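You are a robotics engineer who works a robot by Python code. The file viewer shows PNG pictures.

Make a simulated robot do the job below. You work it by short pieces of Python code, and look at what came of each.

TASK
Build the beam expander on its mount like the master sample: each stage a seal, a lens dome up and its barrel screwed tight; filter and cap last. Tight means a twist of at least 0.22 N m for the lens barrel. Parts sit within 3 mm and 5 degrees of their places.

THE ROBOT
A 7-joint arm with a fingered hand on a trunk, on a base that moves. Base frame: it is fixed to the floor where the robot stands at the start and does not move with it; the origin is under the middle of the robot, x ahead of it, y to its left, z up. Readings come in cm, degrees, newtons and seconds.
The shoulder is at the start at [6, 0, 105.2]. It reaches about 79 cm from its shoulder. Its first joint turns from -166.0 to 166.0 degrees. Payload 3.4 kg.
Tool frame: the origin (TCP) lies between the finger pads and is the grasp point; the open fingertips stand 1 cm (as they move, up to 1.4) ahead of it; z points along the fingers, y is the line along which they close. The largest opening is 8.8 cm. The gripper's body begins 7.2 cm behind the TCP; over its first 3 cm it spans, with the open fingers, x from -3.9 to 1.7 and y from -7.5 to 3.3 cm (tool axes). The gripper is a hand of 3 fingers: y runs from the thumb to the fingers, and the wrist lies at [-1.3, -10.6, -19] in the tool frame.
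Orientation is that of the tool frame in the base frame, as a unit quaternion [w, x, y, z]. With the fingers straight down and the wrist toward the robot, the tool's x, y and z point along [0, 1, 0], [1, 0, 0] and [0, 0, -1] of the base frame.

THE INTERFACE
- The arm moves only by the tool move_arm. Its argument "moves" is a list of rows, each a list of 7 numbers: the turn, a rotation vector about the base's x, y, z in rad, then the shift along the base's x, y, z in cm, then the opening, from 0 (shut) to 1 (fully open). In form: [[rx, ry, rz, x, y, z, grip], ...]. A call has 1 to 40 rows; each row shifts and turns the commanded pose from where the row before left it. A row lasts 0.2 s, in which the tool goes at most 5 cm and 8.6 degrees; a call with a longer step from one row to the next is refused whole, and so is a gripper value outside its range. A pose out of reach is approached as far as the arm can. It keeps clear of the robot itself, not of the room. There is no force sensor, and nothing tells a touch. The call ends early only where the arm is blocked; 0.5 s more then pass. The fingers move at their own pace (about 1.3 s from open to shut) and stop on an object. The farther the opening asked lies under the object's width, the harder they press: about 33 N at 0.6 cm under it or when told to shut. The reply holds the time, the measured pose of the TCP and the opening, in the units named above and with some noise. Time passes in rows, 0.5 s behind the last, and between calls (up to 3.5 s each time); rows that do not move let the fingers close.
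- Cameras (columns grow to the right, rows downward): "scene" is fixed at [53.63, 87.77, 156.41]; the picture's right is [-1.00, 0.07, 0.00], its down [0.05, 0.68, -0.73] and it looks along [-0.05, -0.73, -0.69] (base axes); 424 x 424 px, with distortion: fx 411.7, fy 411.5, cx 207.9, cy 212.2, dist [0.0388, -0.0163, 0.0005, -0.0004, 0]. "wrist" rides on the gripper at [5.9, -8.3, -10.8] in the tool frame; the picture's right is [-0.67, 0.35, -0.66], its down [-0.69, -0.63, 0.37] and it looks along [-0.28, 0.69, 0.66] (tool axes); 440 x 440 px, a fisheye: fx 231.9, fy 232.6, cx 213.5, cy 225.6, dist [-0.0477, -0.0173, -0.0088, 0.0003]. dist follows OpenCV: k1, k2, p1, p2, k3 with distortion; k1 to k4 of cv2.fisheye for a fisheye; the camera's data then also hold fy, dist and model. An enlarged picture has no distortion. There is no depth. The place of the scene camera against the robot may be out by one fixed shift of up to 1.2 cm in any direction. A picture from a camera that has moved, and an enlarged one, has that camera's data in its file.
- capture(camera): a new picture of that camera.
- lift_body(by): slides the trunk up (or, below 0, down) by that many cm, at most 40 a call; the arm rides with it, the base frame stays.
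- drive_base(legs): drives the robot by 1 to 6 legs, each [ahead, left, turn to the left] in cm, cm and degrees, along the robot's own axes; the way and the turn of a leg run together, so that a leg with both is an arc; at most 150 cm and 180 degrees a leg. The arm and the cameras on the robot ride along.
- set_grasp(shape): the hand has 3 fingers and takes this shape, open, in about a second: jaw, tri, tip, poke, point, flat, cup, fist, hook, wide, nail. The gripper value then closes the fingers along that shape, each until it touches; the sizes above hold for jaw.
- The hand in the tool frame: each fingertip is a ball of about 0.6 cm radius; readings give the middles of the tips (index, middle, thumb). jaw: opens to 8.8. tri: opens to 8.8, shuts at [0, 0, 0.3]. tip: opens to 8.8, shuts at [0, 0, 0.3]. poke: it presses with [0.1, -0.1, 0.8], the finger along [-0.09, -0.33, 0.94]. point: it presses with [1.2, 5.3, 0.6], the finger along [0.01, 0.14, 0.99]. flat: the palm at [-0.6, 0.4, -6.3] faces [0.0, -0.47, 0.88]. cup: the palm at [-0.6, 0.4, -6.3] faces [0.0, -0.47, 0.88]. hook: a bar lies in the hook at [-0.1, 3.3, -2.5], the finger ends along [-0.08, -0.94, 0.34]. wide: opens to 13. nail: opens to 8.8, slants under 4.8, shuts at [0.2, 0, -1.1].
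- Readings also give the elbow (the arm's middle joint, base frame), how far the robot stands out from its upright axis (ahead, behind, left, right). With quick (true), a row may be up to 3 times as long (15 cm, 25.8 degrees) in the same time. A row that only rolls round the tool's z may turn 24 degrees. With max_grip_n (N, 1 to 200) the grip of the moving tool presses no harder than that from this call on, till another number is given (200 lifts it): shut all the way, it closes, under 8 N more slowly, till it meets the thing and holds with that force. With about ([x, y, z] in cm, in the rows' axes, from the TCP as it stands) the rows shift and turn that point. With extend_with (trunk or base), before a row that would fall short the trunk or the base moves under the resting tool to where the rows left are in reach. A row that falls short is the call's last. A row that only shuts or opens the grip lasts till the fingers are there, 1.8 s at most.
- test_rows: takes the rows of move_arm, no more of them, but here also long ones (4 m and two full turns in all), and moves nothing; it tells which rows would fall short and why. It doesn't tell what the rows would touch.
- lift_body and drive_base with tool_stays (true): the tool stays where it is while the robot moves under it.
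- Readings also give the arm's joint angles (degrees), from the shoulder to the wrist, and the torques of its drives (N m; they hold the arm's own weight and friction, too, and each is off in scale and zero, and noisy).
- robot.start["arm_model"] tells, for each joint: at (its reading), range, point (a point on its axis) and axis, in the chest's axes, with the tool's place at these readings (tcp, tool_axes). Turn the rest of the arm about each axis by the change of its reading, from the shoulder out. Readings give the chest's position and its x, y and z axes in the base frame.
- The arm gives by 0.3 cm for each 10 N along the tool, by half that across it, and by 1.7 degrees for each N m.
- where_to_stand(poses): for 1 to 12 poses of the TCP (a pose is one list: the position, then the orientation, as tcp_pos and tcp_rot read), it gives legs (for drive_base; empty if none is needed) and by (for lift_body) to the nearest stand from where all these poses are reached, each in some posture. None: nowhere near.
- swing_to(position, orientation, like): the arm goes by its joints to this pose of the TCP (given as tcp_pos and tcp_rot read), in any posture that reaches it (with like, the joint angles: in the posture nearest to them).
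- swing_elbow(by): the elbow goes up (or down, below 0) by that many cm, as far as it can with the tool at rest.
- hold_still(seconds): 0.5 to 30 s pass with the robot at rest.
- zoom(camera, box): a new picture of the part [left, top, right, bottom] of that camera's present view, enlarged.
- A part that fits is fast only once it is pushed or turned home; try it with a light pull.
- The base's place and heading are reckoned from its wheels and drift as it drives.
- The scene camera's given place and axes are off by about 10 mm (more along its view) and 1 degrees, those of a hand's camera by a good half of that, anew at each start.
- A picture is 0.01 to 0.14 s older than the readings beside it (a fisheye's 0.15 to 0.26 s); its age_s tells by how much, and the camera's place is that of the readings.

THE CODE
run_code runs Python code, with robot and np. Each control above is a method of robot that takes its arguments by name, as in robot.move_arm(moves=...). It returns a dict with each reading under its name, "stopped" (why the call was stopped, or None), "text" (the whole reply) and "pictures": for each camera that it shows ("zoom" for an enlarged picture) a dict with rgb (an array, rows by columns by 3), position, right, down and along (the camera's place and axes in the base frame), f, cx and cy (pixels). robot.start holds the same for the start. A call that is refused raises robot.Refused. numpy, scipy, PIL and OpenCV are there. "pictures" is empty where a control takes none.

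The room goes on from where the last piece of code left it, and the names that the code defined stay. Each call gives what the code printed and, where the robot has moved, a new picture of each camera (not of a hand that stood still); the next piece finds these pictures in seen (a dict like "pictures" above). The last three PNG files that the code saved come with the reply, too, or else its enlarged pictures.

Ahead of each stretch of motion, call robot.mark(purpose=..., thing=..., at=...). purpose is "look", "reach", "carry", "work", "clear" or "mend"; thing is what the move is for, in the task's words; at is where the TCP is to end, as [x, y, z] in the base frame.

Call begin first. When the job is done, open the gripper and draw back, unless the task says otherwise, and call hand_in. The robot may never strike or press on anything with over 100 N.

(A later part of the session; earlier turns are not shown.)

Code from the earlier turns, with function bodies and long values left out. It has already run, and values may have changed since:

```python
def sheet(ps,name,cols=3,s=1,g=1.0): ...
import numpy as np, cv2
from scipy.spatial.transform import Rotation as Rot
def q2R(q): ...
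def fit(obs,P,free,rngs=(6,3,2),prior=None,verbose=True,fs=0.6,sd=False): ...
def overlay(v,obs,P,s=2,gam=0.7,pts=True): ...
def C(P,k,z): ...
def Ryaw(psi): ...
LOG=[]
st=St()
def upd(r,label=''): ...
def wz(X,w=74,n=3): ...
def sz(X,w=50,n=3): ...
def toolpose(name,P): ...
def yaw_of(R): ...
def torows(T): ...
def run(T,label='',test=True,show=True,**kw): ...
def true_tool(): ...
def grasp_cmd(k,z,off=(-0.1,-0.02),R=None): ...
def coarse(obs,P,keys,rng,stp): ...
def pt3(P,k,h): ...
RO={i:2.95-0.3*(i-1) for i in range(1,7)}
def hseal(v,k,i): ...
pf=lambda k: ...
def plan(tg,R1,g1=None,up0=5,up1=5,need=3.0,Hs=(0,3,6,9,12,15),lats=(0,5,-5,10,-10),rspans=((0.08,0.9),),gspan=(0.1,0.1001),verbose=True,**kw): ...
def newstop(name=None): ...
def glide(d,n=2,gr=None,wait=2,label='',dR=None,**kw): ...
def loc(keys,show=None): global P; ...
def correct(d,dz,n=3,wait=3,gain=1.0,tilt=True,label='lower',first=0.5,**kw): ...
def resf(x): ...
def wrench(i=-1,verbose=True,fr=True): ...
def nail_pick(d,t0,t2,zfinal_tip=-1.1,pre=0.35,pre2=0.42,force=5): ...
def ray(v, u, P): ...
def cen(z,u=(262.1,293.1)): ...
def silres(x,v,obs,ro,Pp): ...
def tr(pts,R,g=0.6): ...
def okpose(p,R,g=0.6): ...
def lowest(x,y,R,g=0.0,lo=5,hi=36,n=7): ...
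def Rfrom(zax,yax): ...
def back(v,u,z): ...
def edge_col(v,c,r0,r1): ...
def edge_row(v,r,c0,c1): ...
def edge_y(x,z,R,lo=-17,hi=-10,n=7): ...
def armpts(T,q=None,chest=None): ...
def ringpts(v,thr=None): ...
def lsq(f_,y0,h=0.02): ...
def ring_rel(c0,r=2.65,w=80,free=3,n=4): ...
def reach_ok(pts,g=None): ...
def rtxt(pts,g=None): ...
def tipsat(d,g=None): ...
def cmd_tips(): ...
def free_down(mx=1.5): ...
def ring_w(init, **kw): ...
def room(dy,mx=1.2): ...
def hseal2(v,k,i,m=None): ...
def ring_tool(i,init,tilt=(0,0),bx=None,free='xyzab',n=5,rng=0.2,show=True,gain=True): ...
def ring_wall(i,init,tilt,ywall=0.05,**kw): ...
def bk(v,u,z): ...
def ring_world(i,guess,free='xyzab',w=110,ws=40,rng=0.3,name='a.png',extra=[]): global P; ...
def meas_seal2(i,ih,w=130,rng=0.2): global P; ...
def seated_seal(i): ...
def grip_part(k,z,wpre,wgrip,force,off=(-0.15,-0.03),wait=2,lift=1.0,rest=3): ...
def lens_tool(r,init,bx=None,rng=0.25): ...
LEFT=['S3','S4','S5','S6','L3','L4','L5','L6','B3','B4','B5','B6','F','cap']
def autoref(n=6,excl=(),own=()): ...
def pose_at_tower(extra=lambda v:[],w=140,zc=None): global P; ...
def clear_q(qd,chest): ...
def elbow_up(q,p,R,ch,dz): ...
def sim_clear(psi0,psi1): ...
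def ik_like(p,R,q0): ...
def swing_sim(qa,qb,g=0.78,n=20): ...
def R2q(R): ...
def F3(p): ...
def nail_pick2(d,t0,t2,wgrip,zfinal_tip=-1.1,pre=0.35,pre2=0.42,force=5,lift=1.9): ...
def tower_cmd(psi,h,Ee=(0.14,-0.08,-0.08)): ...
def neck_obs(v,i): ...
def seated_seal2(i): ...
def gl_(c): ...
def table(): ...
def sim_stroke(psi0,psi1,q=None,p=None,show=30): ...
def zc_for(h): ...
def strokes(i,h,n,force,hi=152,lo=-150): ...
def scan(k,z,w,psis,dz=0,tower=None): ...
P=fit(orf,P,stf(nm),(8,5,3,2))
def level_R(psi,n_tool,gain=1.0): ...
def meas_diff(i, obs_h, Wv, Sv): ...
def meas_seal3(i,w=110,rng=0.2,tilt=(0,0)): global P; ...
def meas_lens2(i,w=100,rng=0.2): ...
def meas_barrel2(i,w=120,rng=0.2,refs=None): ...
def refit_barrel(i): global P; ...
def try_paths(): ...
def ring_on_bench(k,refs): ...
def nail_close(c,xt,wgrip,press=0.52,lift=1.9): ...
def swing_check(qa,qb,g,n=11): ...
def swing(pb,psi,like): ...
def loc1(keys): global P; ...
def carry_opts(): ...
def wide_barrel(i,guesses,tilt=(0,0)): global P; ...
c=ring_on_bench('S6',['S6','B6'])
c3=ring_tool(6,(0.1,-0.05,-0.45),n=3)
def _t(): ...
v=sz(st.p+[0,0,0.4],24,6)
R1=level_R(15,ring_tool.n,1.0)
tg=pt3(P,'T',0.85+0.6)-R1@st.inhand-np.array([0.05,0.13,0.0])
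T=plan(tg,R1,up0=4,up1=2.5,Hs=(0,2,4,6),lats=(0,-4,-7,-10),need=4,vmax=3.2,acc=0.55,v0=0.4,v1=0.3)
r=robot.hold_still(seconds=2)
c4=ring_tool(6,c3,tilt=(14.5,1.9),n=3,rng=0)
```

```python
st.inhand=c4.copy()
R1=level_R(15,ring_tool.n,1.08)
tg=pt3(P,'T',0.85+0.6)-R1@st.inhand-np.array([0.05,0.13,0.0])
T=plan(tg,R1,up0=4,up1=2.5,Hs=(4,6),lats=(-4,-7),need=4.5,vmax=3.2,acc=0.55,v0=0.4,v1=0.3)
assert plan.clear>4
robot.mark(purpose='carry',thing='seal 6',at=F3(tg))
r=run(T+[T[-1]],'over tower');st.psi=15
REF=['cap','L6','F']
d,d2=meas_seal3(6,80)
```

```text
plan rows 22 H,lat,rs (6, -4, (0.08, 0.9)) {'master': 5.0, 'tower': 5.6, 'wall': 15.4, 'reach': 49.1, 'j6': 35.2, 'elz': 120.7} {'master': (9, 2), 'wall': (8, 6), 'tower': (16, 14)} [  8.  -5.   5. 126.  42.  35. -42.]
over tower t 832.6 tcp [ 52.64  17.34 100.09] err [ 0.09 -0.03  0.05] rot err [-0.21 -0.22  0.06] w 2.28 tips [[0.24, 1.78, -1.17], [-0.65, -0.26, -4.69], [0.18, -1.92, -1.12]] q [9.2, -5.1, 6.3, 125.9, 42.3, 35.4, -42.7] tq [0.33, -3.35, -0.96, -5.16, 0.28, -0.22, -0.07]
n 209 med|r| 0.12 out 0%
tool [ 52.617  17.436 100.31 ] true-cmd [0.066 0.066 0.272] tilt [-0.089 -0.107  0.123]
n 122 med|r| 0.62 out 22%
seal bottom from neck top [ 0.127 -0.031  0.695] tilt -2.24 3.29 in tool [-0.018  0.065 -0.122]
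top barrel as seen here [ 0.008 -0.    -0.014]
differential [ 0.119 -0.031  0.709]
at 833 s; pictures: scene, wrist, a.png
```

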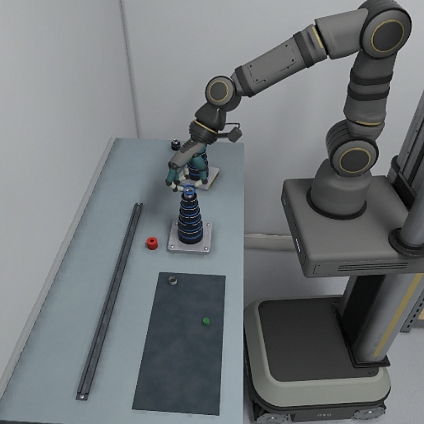

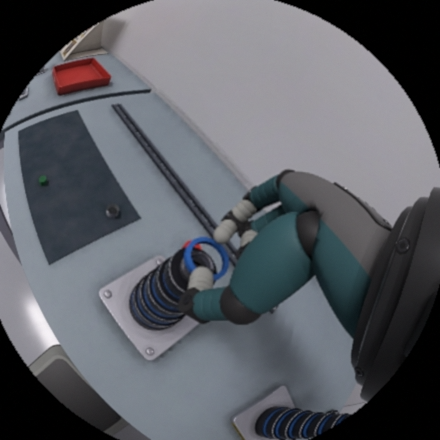

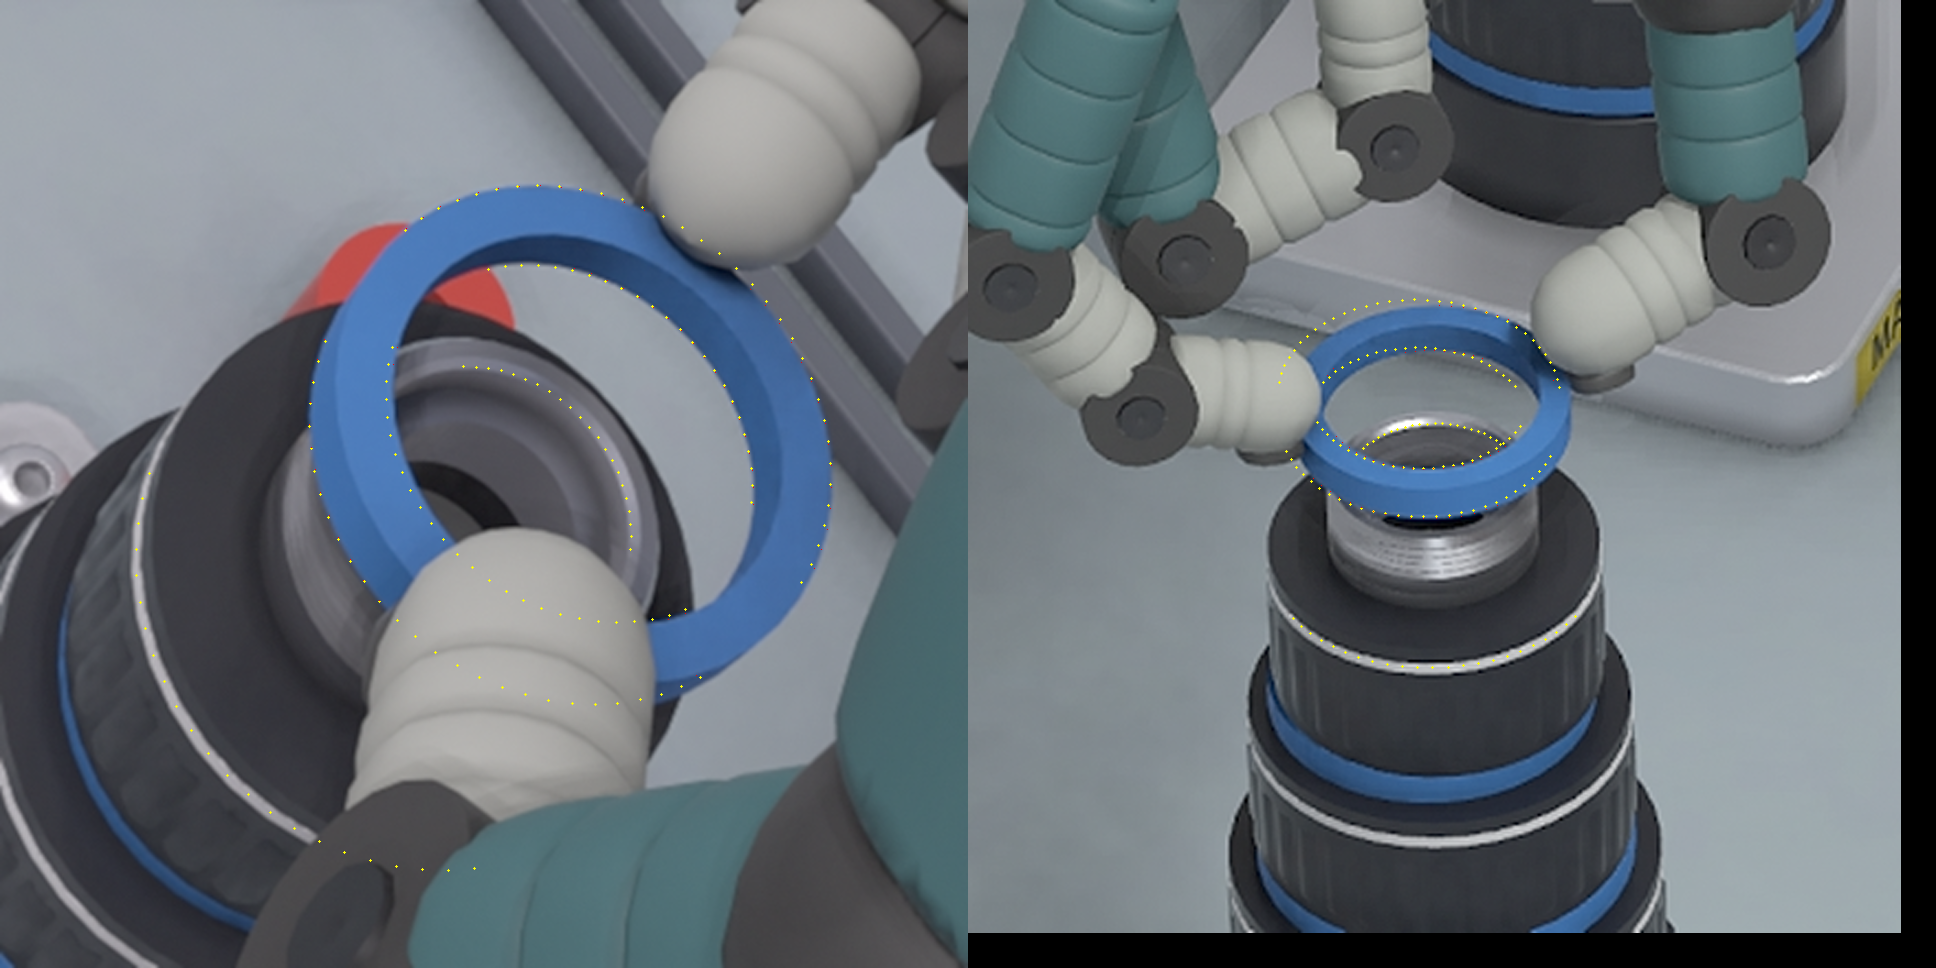

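```python
def _t():
    global P
    Wv,Sv,on,oh=meas_seal3.v
    Q=dict(P);os_=hseal(Sv,'H',6)
    Q.update(Hx=P['Tx'],Hy=P['Ty'],Hz=P['Tz']+0.85+0.65,Ha=0,Hb=0)
    Q=coarse(os_,Q,['Hx','Hz'],0.25,0.03);Q=fit(os_,Q,['Hx','Hz','Ha','Hb'],(6,4,2),sd=True)
    print('scene only',(pt3(Q,'H',0)-pt3(Q,'T',0.85)).round(3),Q['Ha'],Q['Hb'],Q['_sd'])
    Q=fit(oh,Q,pf('H'),(8,5,3,2),sd=True)
    print('both',(pt3(Q,'H',0)-pt3(Q,'T',0.85)).round(3),Q['Ha'],Q['Hb'],Q['_sd'])
    pT,RT=toolpose(st.stop,Q);print('in tool',RT.T@(pt3(Q,'H',0)-pT))
    im=[overlay(v,oh+on+neck_obs(v,6),Q,2.2) for v in (Wv,Sv)]
    sheet(im,'a.png',2);return Q
Qs=_t()
c5=ring_tool(6,c4,tilt=(14.5,1.9),n=3,rng=0,show=False);print(ring_tool.n, st.R@ring_tool.n)
```

```text
n 98 med|r| 0.33 out 0%
scene only [-0.004  0.     0.676] 0.21494686157889287 2.224030981444906 {'Hx': 0.007012256618220895, 'Hz': 0.004585356786158567, 'Ha': 0.3997389035826256, 'Hb': 0.22774934672257094}
n 110 med|r| 0.36 out 4%
both [-0.005  0.011  0.686] 0.2978183624201771 2.2446220756077455 {'Hx': 0.005950239082691816, 'Hy': 0.006822626446154205, 'Hz': 0.006508520145212074, 'Ha': 0.3344337278005372, 'Hb': 0.22379341638250674}
in tool [ 0.051 -0.051 -0.089]
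ring bottom centre in tool [ 0.02  -0.025 -0.245] tilt 18.07 2.11 -y wall middle [ 0.067 -1.331 -0.392] sd [0.015, 0.024, 0.028, 0.447, 0.434]
[ 0.301 -0.035 -0.953] [-0.012  0.036  0.999]
at 833 s; pictures: a.png
```

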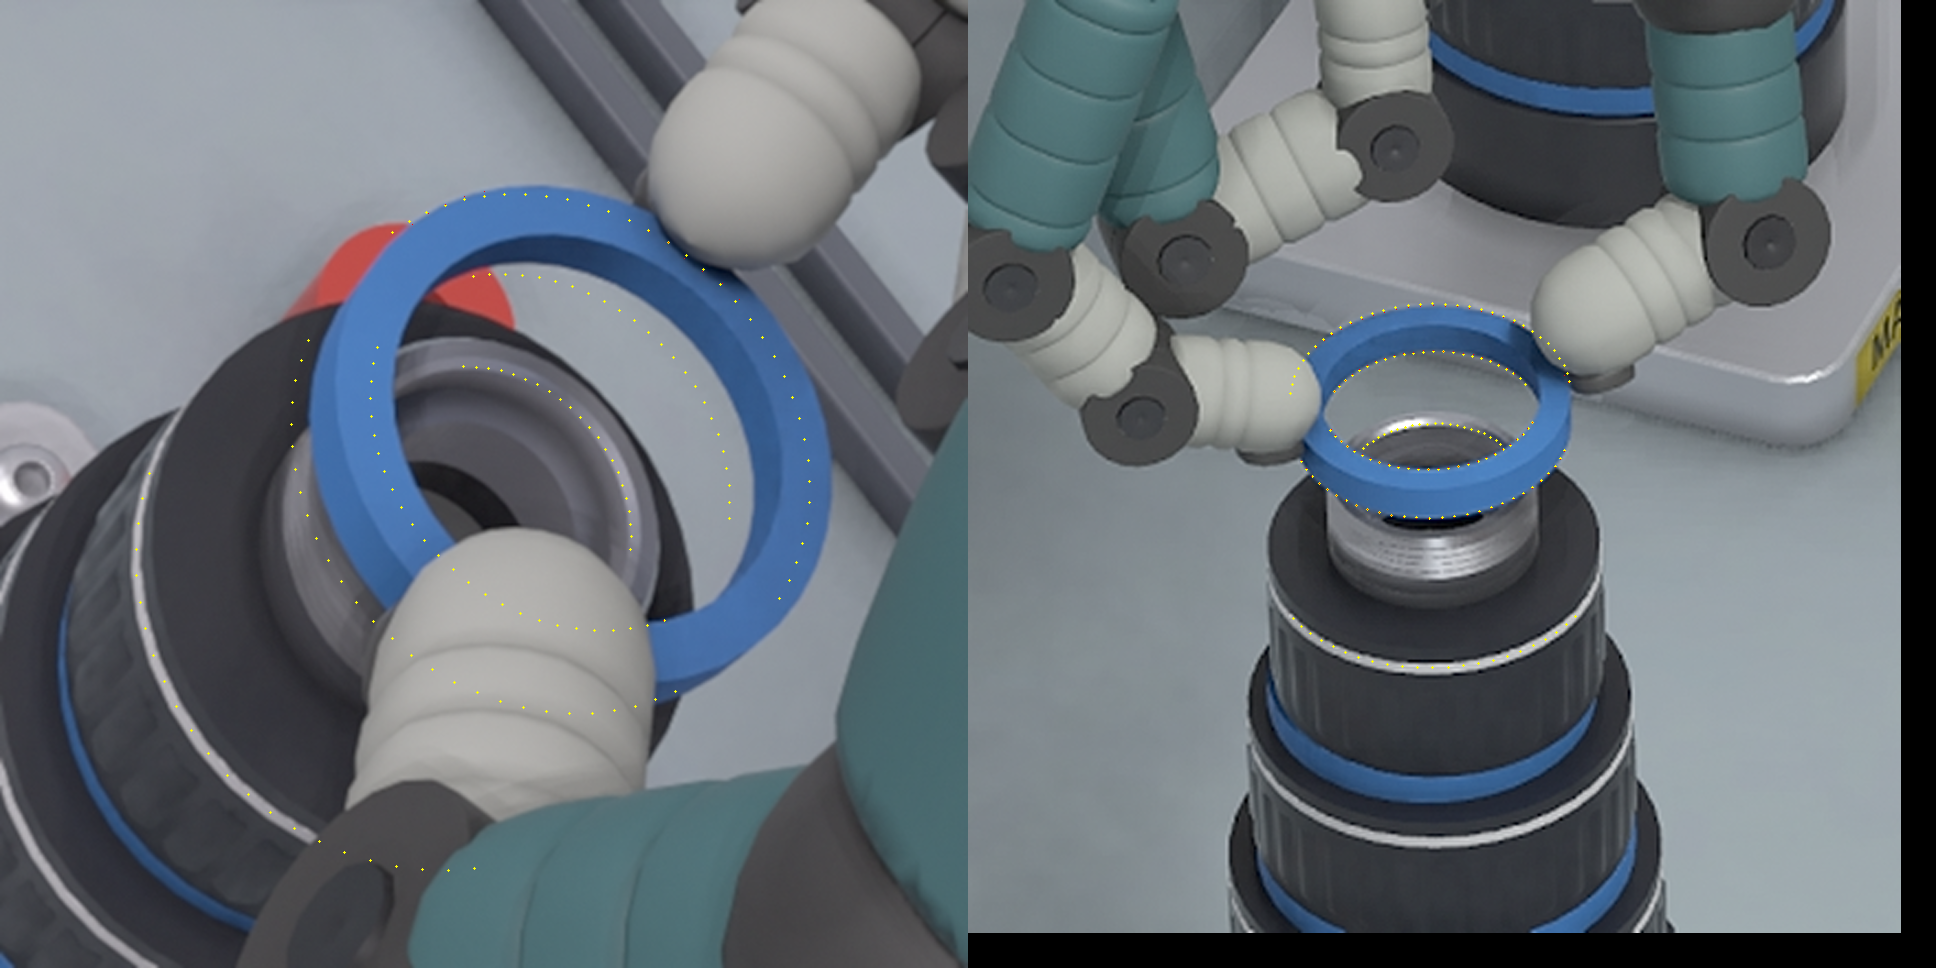

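```python
def _t():
    Wv,Sv,on,oh=meas_seal3.v
    pT,RT=toolpose(st.stop,P);gz=pT+RT@c5;print('wrist only',(gz-pt3(P,'T',0.85)).round(3))
    best=None
    for s in (0,0.05,0.1,0.15,0.2,0.25):
        Q=dict(Qs);Q['Hy']=P['Ty']+s;Q['Hz']=P['Tz']+0.85+0.676+0.8*s;Q['Hx']=P['Tx']
        Q=fit(oh,Q,pf('H'),(8,5,3,2),sd=True)
        print(s,(pt3(Q,'H',0)-pt3(Q,'T',0.85)).round(3),round(Q['Ha'],2),round(Q['Hb'],2),round(Q['_sd']['Hz'],4))
        if best is None or Q['_sd']['Hz']<best['_sd']['Hz']: best=Q
    Q=best;print('in tool',RT.T@(pt3(Q,'H',0)-pT))
    im=[overlay(v,oh+on+neck_obs(v,6),Q,2.2) for v in (Wv,Sv)]
    sheet(im,'a.png',2);return Q
Qs2=_t()
```

```text
wrist only [ 0.044 -0.05   0.827]
n 110 med|r| 0.36 out 4%
0 [-0.005  0.011  0.686] 0.3 2.24 0.0065
n 109 med|r| 0.37 out 4%
0.05 [-0.003  0.016  0.687] 0.17 2.11 0.0067
n 109 med|r| 0.36 out 5%
0.1 [-0.002  0.065  0.729] 0.13 2.16 0.0077
n 107 med|r| 0.34 out 6%
0.15 [-0.002  0.14   0.792] 0.17 2.19 0.0098
n 107 med|r| 0.28 out 4%
0.2 [-0.005  0.2    0.843] 0.46 2.23 0.0099
n 109 med|r| 0.27 out 6%
0.25 [-0.002  0.254  0.887] 0.34 2.21 0.0104
in tool [ 0.051 -0.051 -0.089]
at 833 s; pictures: a.png
```

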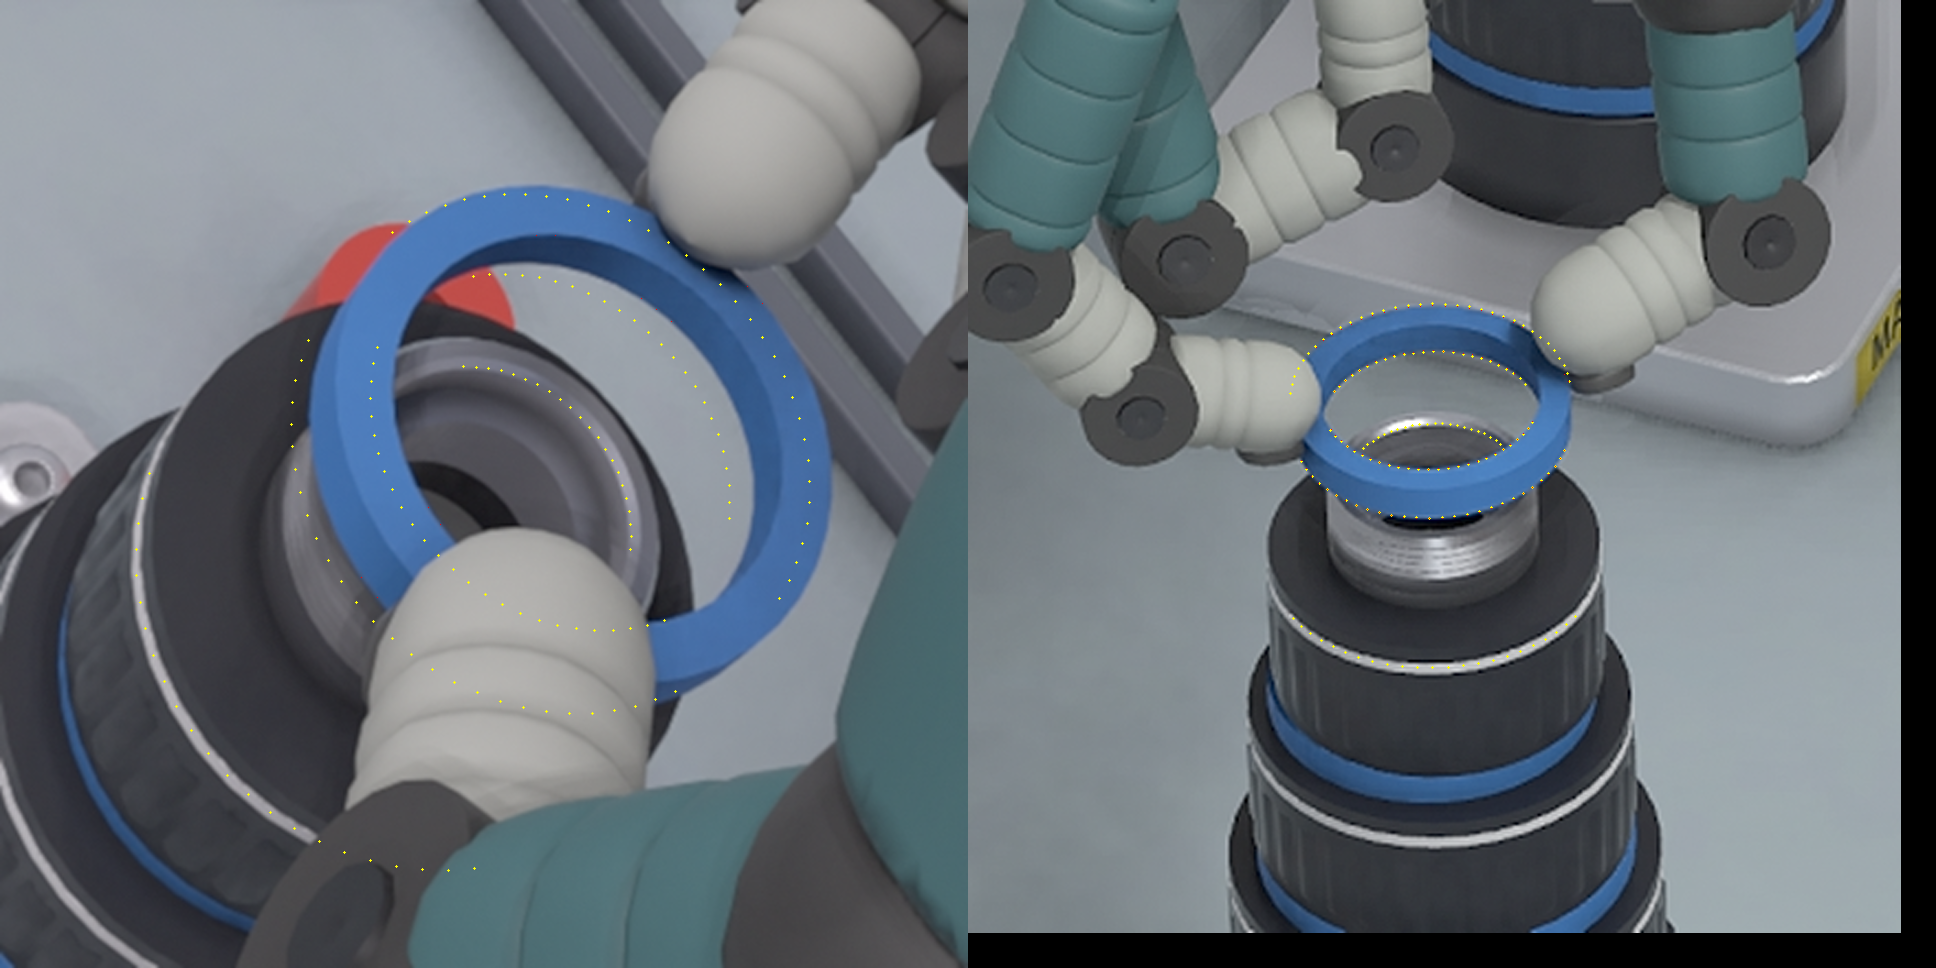

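```python
P.update(Hx=P['Tx']+0.0,Hy=P['Ty']-0.04,Hz=P['Tz']+0.85+0.645,Ha=-0.2,Hb=2.2)
P[st.stop+'_t2']=P.get(st.stop+'_t2',0)-0.22
print(true_tool()[0]-st.cp)
st.inhand=c5.copy()
robot.mark(purpose='carry',thing='seal 6',at=F3(st.cp+[0,0,-0.5]))
correct(np.array([-0.02,-0.04,0.645]),0.13-0.645)
REF=['L6','F']
d,d2=meas_seal3(6,80,rng=0.15)
```

```text
[0.066 0.066 0.052]
lower t 833.9 tcp [52.59 17.51 99.53] err [0.02 0.09 0.01] rot err [ 0.12 -0.15 -0.07] w 2.28 tips [[0.24, 1.78, -1.17], [-0.65, -0.26, -4.69], [0.18, -1.92, -1.12]] q [9.3, -4.0, 5.2, 126.5, 47.0, 35.9, -46.8] tq [0.43, -3.73, -0.98, -5.37, 0.24, -0.08, 0.03]
n 191 med|r| 0.10 out 1%
tool [52.668 17.568 99.475] true-cmd [ 0.098  0.148 -0.049] tilt [ 0.21  -0.06   0.014]
n 165 med|r| 0.34 out 9%
seal bottom from neck top [-0.014  0.087  0.106] tilt 0.95 -0.47 in tool [ 0.096 -0.13  -0.339]
top barrel as seen here [ 0.008 -0.    -0.014]
differential [-0.022  0.087  0.12 ]
at 834 s; pictures: scene, wrist, a.png
```

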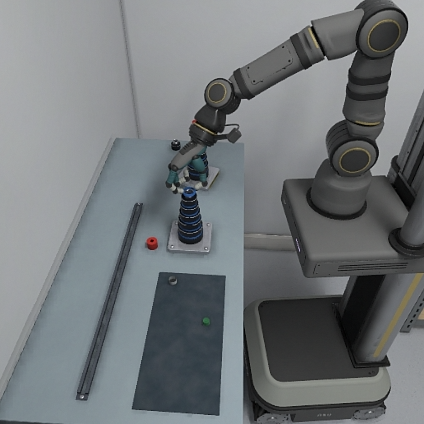

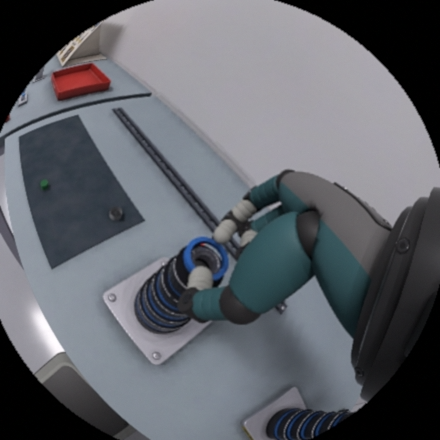

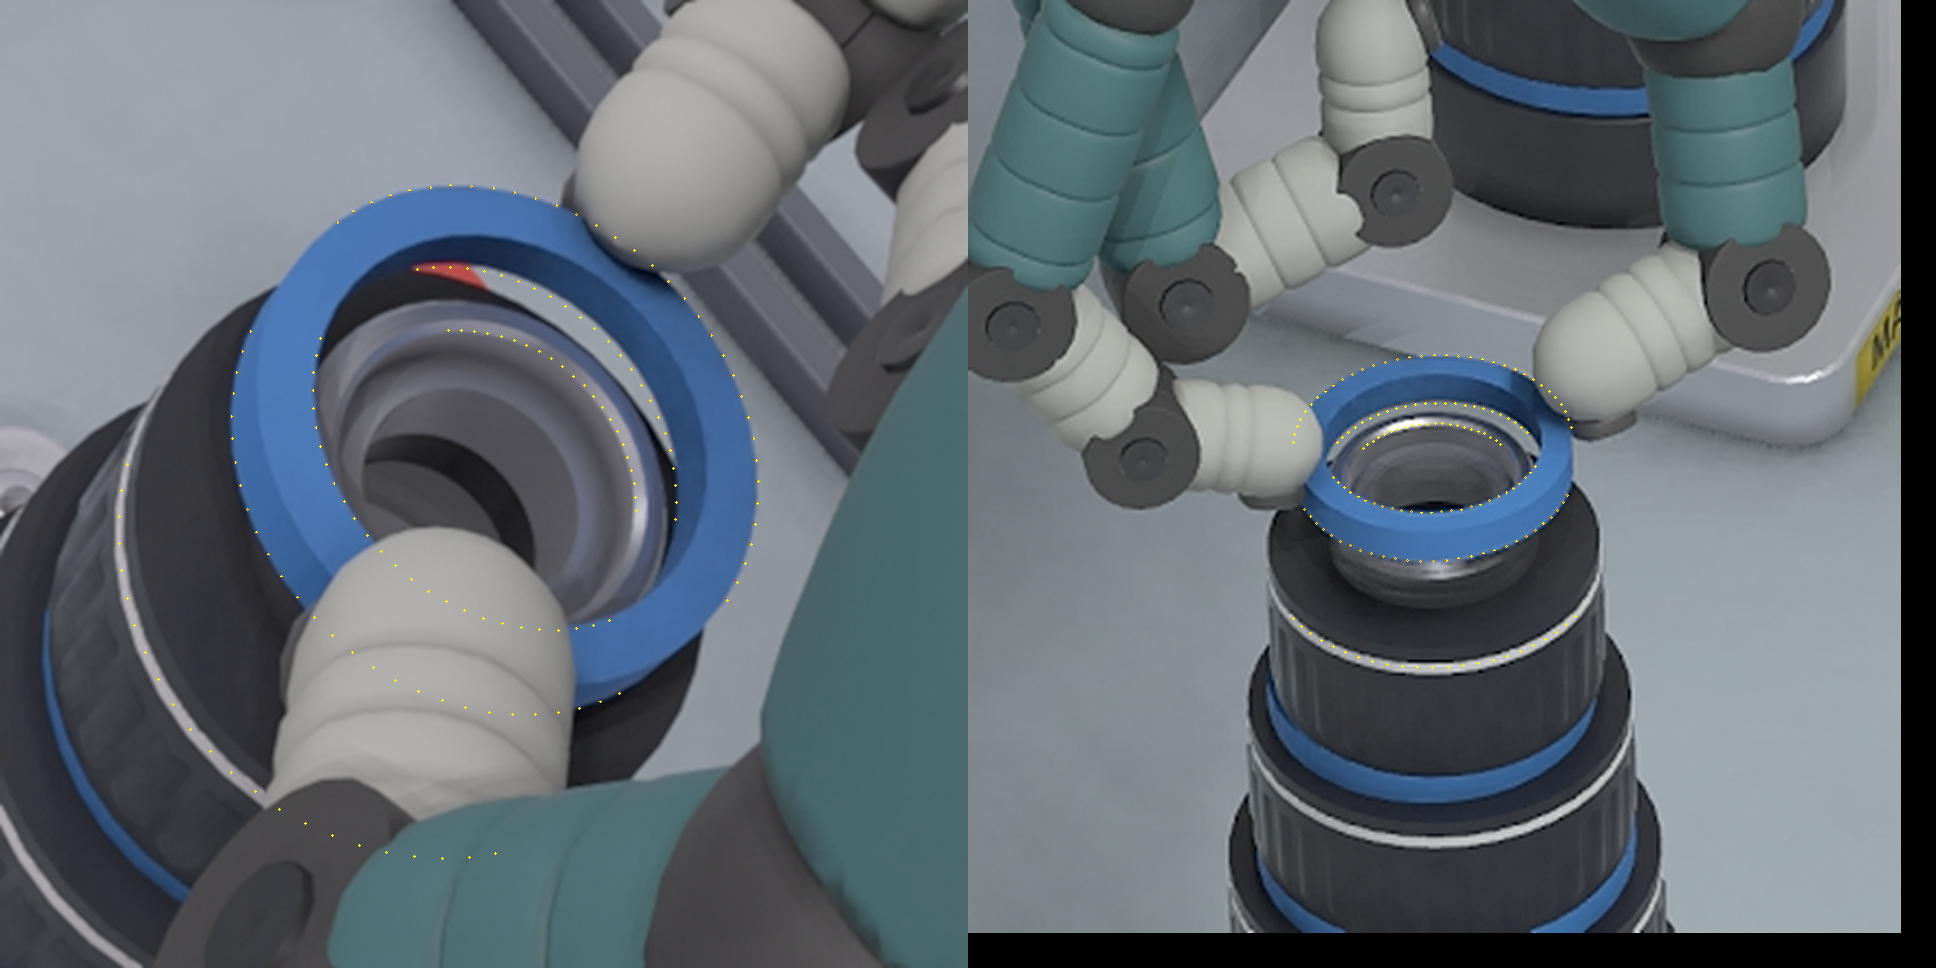

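```python
robot.mark(purpose='carry',thing='seal 6',at=F3(st.cp+[0.02,-0.09,-0.42]))
correct(d2+np.array([-0.015,0,0]),-0.42,n=4,tilt=False,first=0.25)
d,d2=meas_seal3(6,80,rng=0.15);wrench()
```

```text
lower t 835.4 tcp [52.7  17.25 99.34] err [ 0.09 -0.08  0.24] rot err [ 0.12 -0.15 -0.07] w 2.22 tips [[0.24, 1.78, -1.17], [-0.65, -0.26, -4.69], [0.18, -1.92, -1.12]] q [9.3, -3.4, 5.0, 126.7, 47.7, 35.6, -47.9] tq [0.48, -3.69, -0.92, -5.41, 0.21, -0.12, 0.0]
n 191 med|r| 0.13 out 1%
tool [52.719 17.422 99.106] true-cmd [0.113 0.089 0.002] tilt [ 0.219 -0.087 -0.019]
n 143 med|r| 0.33 out 8%
seal bottom from neck top [ 0.03  -0.047 -0.258] tilt 1.48 -1.11 in tool [ 0.111 -0.134 -0.339]
top barrel as seen here [ 0.005 -0.    -0.007]
differential [ 0.025 -0.047 -0.251]
260 lower excess [ 0.1   0.22 -0.01 -0.12 -0.01  0.03  0.08] F [-0.2  0.   0. ] M [-0.007  0.04  -0.063] sd [0.58 0.37 0.54 0.07 0.08 0.07]
at 835 s; pictures: scene, wrist, a.png
```

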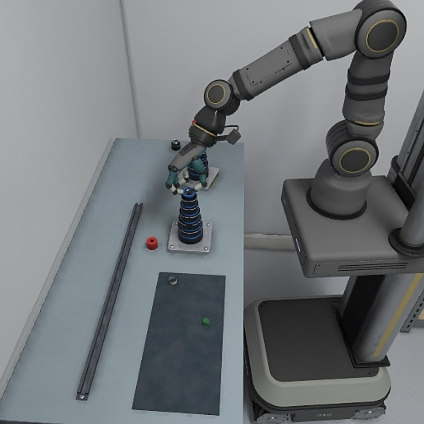

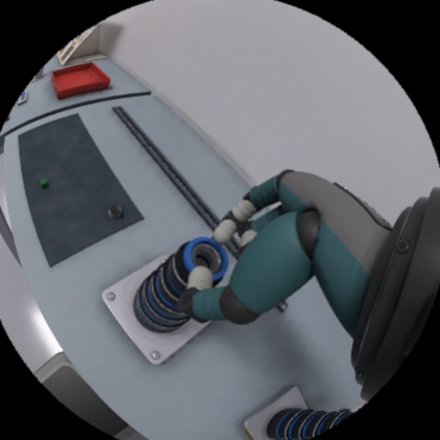

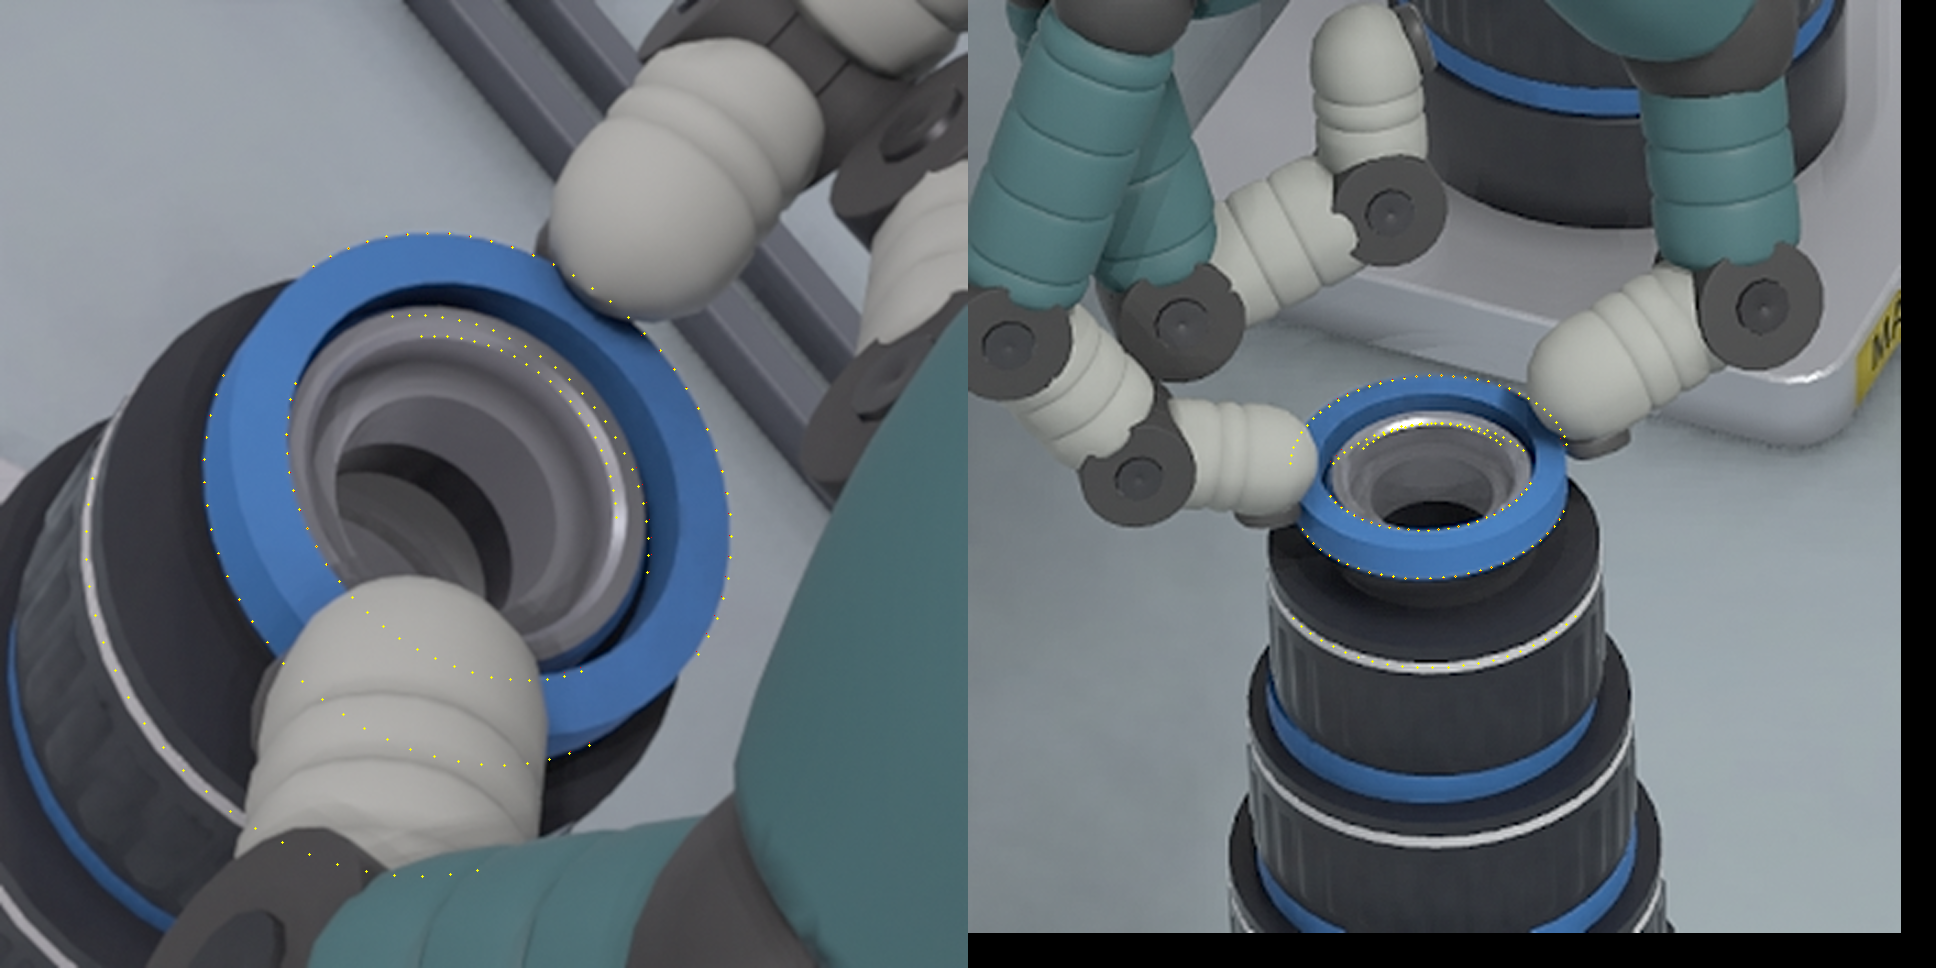

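```python
robot.mark(purpose='carry',thing='seal 6',at=F3(st.cp+[0,0,-0.53]))
glide([-0.02,0.03,-0.53],n=2,wait=1,label='seal down');wrench()
robot.mark(purpose='clear',thing='seal 6',at=F3(st.cp))
run([(st.cp,st.cR,3.8/8.8)]*2,'let go',test=False,max_grip_n=20);st.held=0
LEFT.remove('S6')
newstop();sheet([seated_seal2(6)],'a.png',1)
scan('L6',86.3,3.3,[-60,-45,-30,-15,0,15])
```

```text
seal down t 836.4 tcp [52.6  17.42 98.56] err [ 0.01  0.06 -0.01] rot err [ 0.12 -0.15 -0.07] w 2.22 tips [[0.24, 1.78, -1.17], [-0.65, -0.26, -4.69], [0.18, -1.92, -1.12]] q [9.2, -2.9, 5.0, 127.3, 48.8, 34.8, -49.4] tq [0.42, -3.54, -0.9, -5.33, 0.26, -0.11, 0.0]
261 seal down excess [ 0.05  0.42 -0.01 -0.07  0.04  0.05  0.08] F [ 0.   0.2 -0.3] M [ 0.028  0.044 -0.048] sd [0.59 0.37 0.55 0.07 0.08 0.07]
let go t 837.8 tcp [52.6  17.42 98.56] err [ 0.01  0.06 -0.01] rot err [ 0.12 -0.15 -0.07] w 3.73 tips [[0.08, 2.57, -1.07], [-0.75, -0.33, -3.98], [0.08, -2.59, -1.04]] q [9.2, -2.9, 5.0, 127.2, 48.8, 34.8, -49.3] tq [0.37, -3.77, -0.84, -5.26, 0.24, -0.05, -0.01]
seated seal: off axis [ 0.033 -0.063] tilt -0.1 -0.04
L6 -60 0.0 [-49.  42. -12.  89. -33.  61. 118.] {'master': 30.6, 'tower': 6.6, 'wall': 22.4, 'reach': 45.8, 'j6': 61.2, 'elz': 122.3}
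L6 -45 0.0 [-51.  37. -14.  97. -39.  50. 111.] {'master': 31.2, 'tower': 7.3, 'wall': 21.9, 'reach': 43.0, 'j6': 49.7, 'elz': 124.0}
L6 -30 0.0 [-53.  33. -18. 105. -44.  37. 103.] {'master': 31.9, 'tower': 8.3, 'wall': 21.7, 'reach': 40.4, 'j6': 37.4, 'elz': 125.3}
L6 -15 0.0 [-57.  30. -24. 111. -45.  24.  92.] {'master': 31.9, 'tower': 7.6, 'wall': 21.7, 'reach': 38.2, 'j6': 23.9, 'elz': 126.1}
L6 0 0.0 [-61.  29. -32. 115. -35.  10.  69.] {'master': 30.1, 'tower': 5.9, 'wall': 21.7, 'reach': 36.6, 'j6': 10.1, 'elz': 126.4}
L6 15 0.0 [-47.  26. -21. 117. -11.   3.  26.] {'master': 28.0, 'tower': 4.2, 'wall': 21.6, 'reach': 35.9, 'j6': 2.6, 'elz': 127.2}
at 838 s; pictures: scene, wrist, a.png
```

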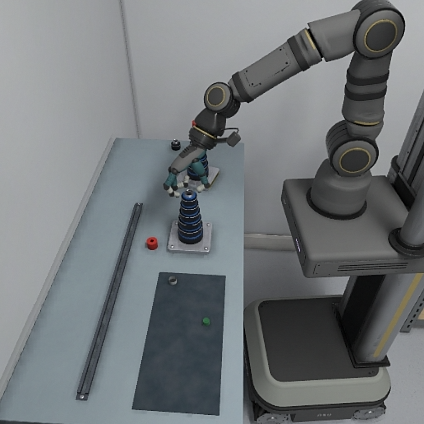

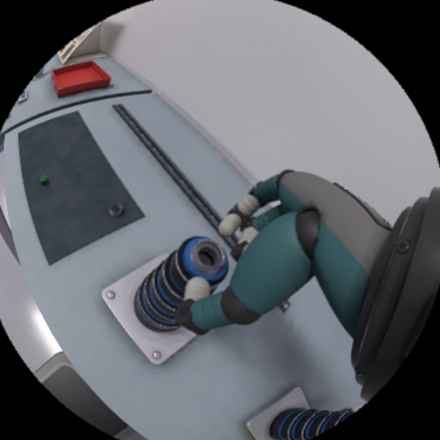

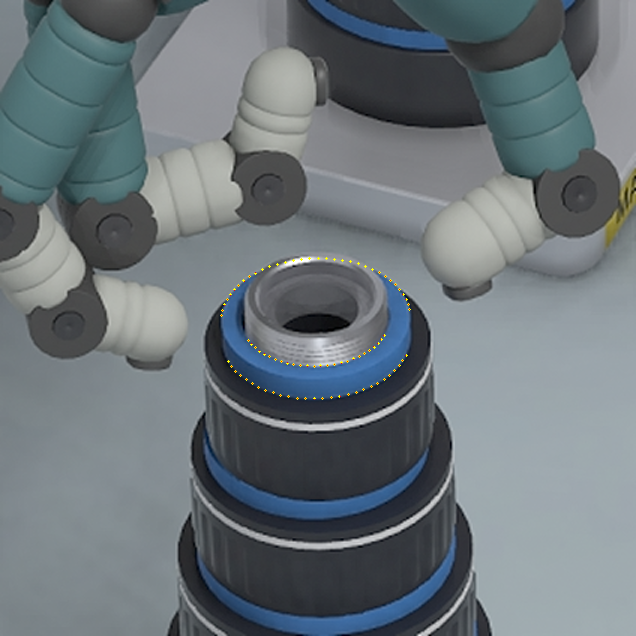

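```python
tg=C(P,'L6',89.3)
T=plan(tg,Ryaw(-25),up0=3.5,up1=5,Hs=(0,3),lats=(0,-3,-5),need=3.5)
for p,R,g_ in T: print(p.round(1),round(yaw_of(R)))
print(robot.test_rows(moves=torows(T))['text'])
```

```text
plan rows 11 H,lat,rs (3, 0, (0.08, 0.9)) {'master': 14.3, 'tower': 5.6, 'wall': 21.5, 'reach': 40.0, 'j6': 31.3, 'elz': 126.2} {'master': (0, 11), 'wall': (9, 5), 'tower': (3, 2)} [ -9.  30.  33. 107. -70.  52. 110.]
[52.6 17.4 99.8] 15
[ 52.7  17.7 101.9] 14
[ 53.3  19.5 104.3] 10
[ 54.4  23.  105. ] 4
[ 55.4  26.  104. ] -3
[ 56.2  28.4 101.8] -10
[56.7 29.8 98.6] -16
[56.9 30.5 94.9] -22
[56.9 30.6 92.1] -25
[56.9 30.6 90.2] -25
[56.9 30.6 89.3] -25
every row is in reach
fingertips at the last pose, as now bent (base frame): [[59.3, 29.6, 90.3], [56.4, 30.1, 93.3], [54.7, 31.8, 90.4]]
at 838 s; pictures: scene, wrist
```

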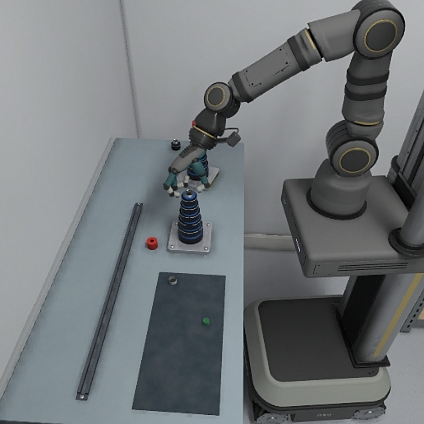

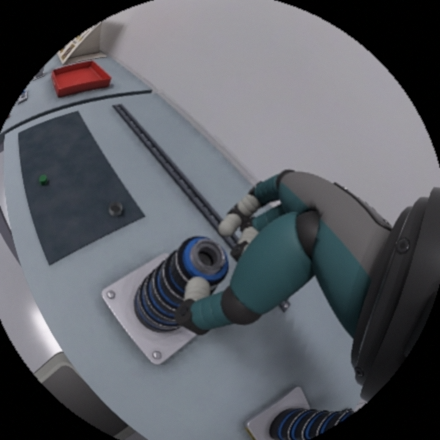

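```python
robot.mark(purpose='reach',thing='lens 6',at=F3(tg))
r=run(T+[T[-1]],'hover L6',test=False);st.psi=-25
r=robot.set_grasp(shape='jaw');upd(r,'jaw');st.g=1.0;print(r['time'],st.w)
Vr,orf=loc(['L6','F'])
sheet([overlay(Vr[k],orf,P,1.6) for k in Vr],'a.png',2)
print(grasp_cmd('L6',86.33,(-0.12,-0.08))-st.cp)
```

```text
hover L6 t 841.2 tcp [56.9  30.52 89.17] err [-0.03 -0.09 -0.13] rot err [-0.16  0.04 -0.07] w 3.79 tips [[0.08, 2.57, -1.07], [-0.75, -0.33, -3.98], [0.08, -2.59, -1.04]] q [-11.1, 29.6, 30.3, 106.8, -68.5, 50.6, 109.0] tq [0.65, -6.66, 0.13, -4.4, -0.45, 0.07, 0.02]
842.1 7.77
n 152 med|r| 0.15 out 4%
tool [57.027 30.522 89.169] true-cmd [ 0.099 -0.085 -0.131]
[ 0.024  0.16  -2.839]
at 845 s; pictures: scene, wrist, a.png
```

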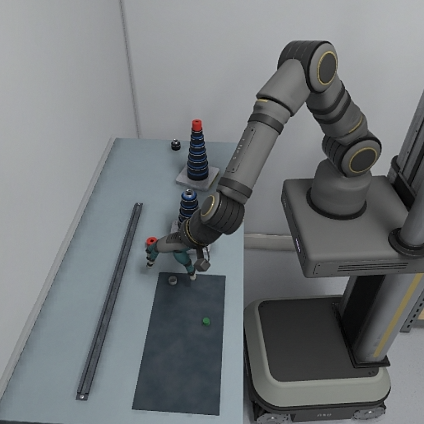

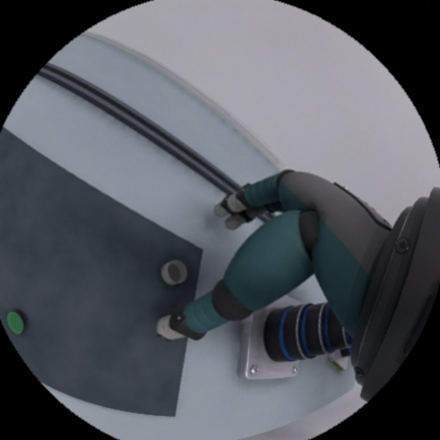

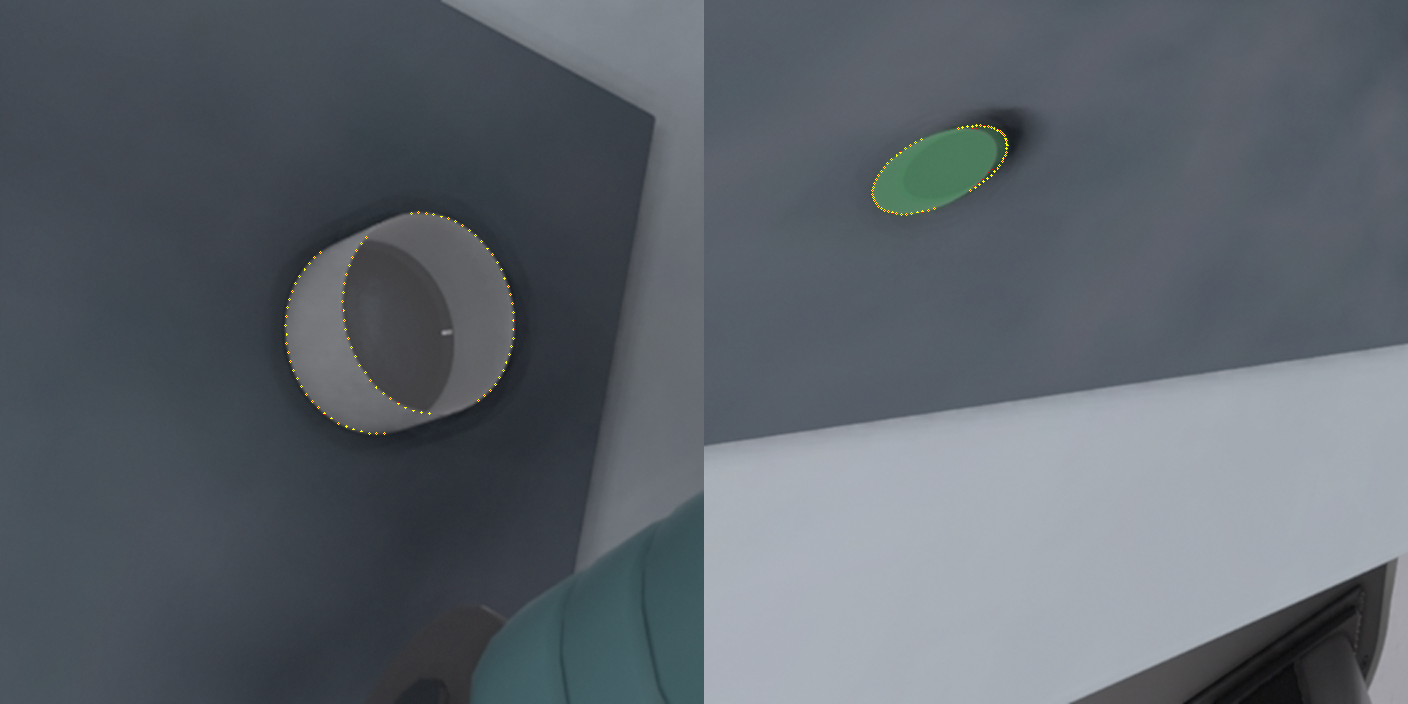

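```python
def _t():
    v=wz(C(P,'L6',85.8),40,6);s=sz(C(P,'L6',85.8),18,8)
    ims=[]
    for x in (v,s):
        a=x['rgb'];lo,hi=np.percentile(a,1),np.percentile(a,99.5)
        ims.append(cv2.resize(np.clip((a-lo)/(hi-lo)*255,0,255).astype(np.uint8),(900,900),interpolation=cv2.INTER_CUBIC))
    from PIL import Image
    Image.fromarray(np.hstack(ims)).save('a.png')
import cv2
_t()
import os;print(sorted(os.listdir('.'))[:80])
```

```text
['.link', '.mark', '.new', '.shown', 'P0.pkl', 'SZ.pkl', 'a.png', 'b.png', 'c.png', 'h.png', 'h1.png', 'h2.png', 'h3.png', 'lib.py', 'now.json', 'pics', 'printed.txt', 'w1.png', 'w2.png', 'w3.png', 'z1.png', 'z2.png', 'z3.png', 'za.png', 'zc.png', 'zd.png', 'ze.png', 'zf.png', 'zg.png']
at 853 s; pictures: a.png
```

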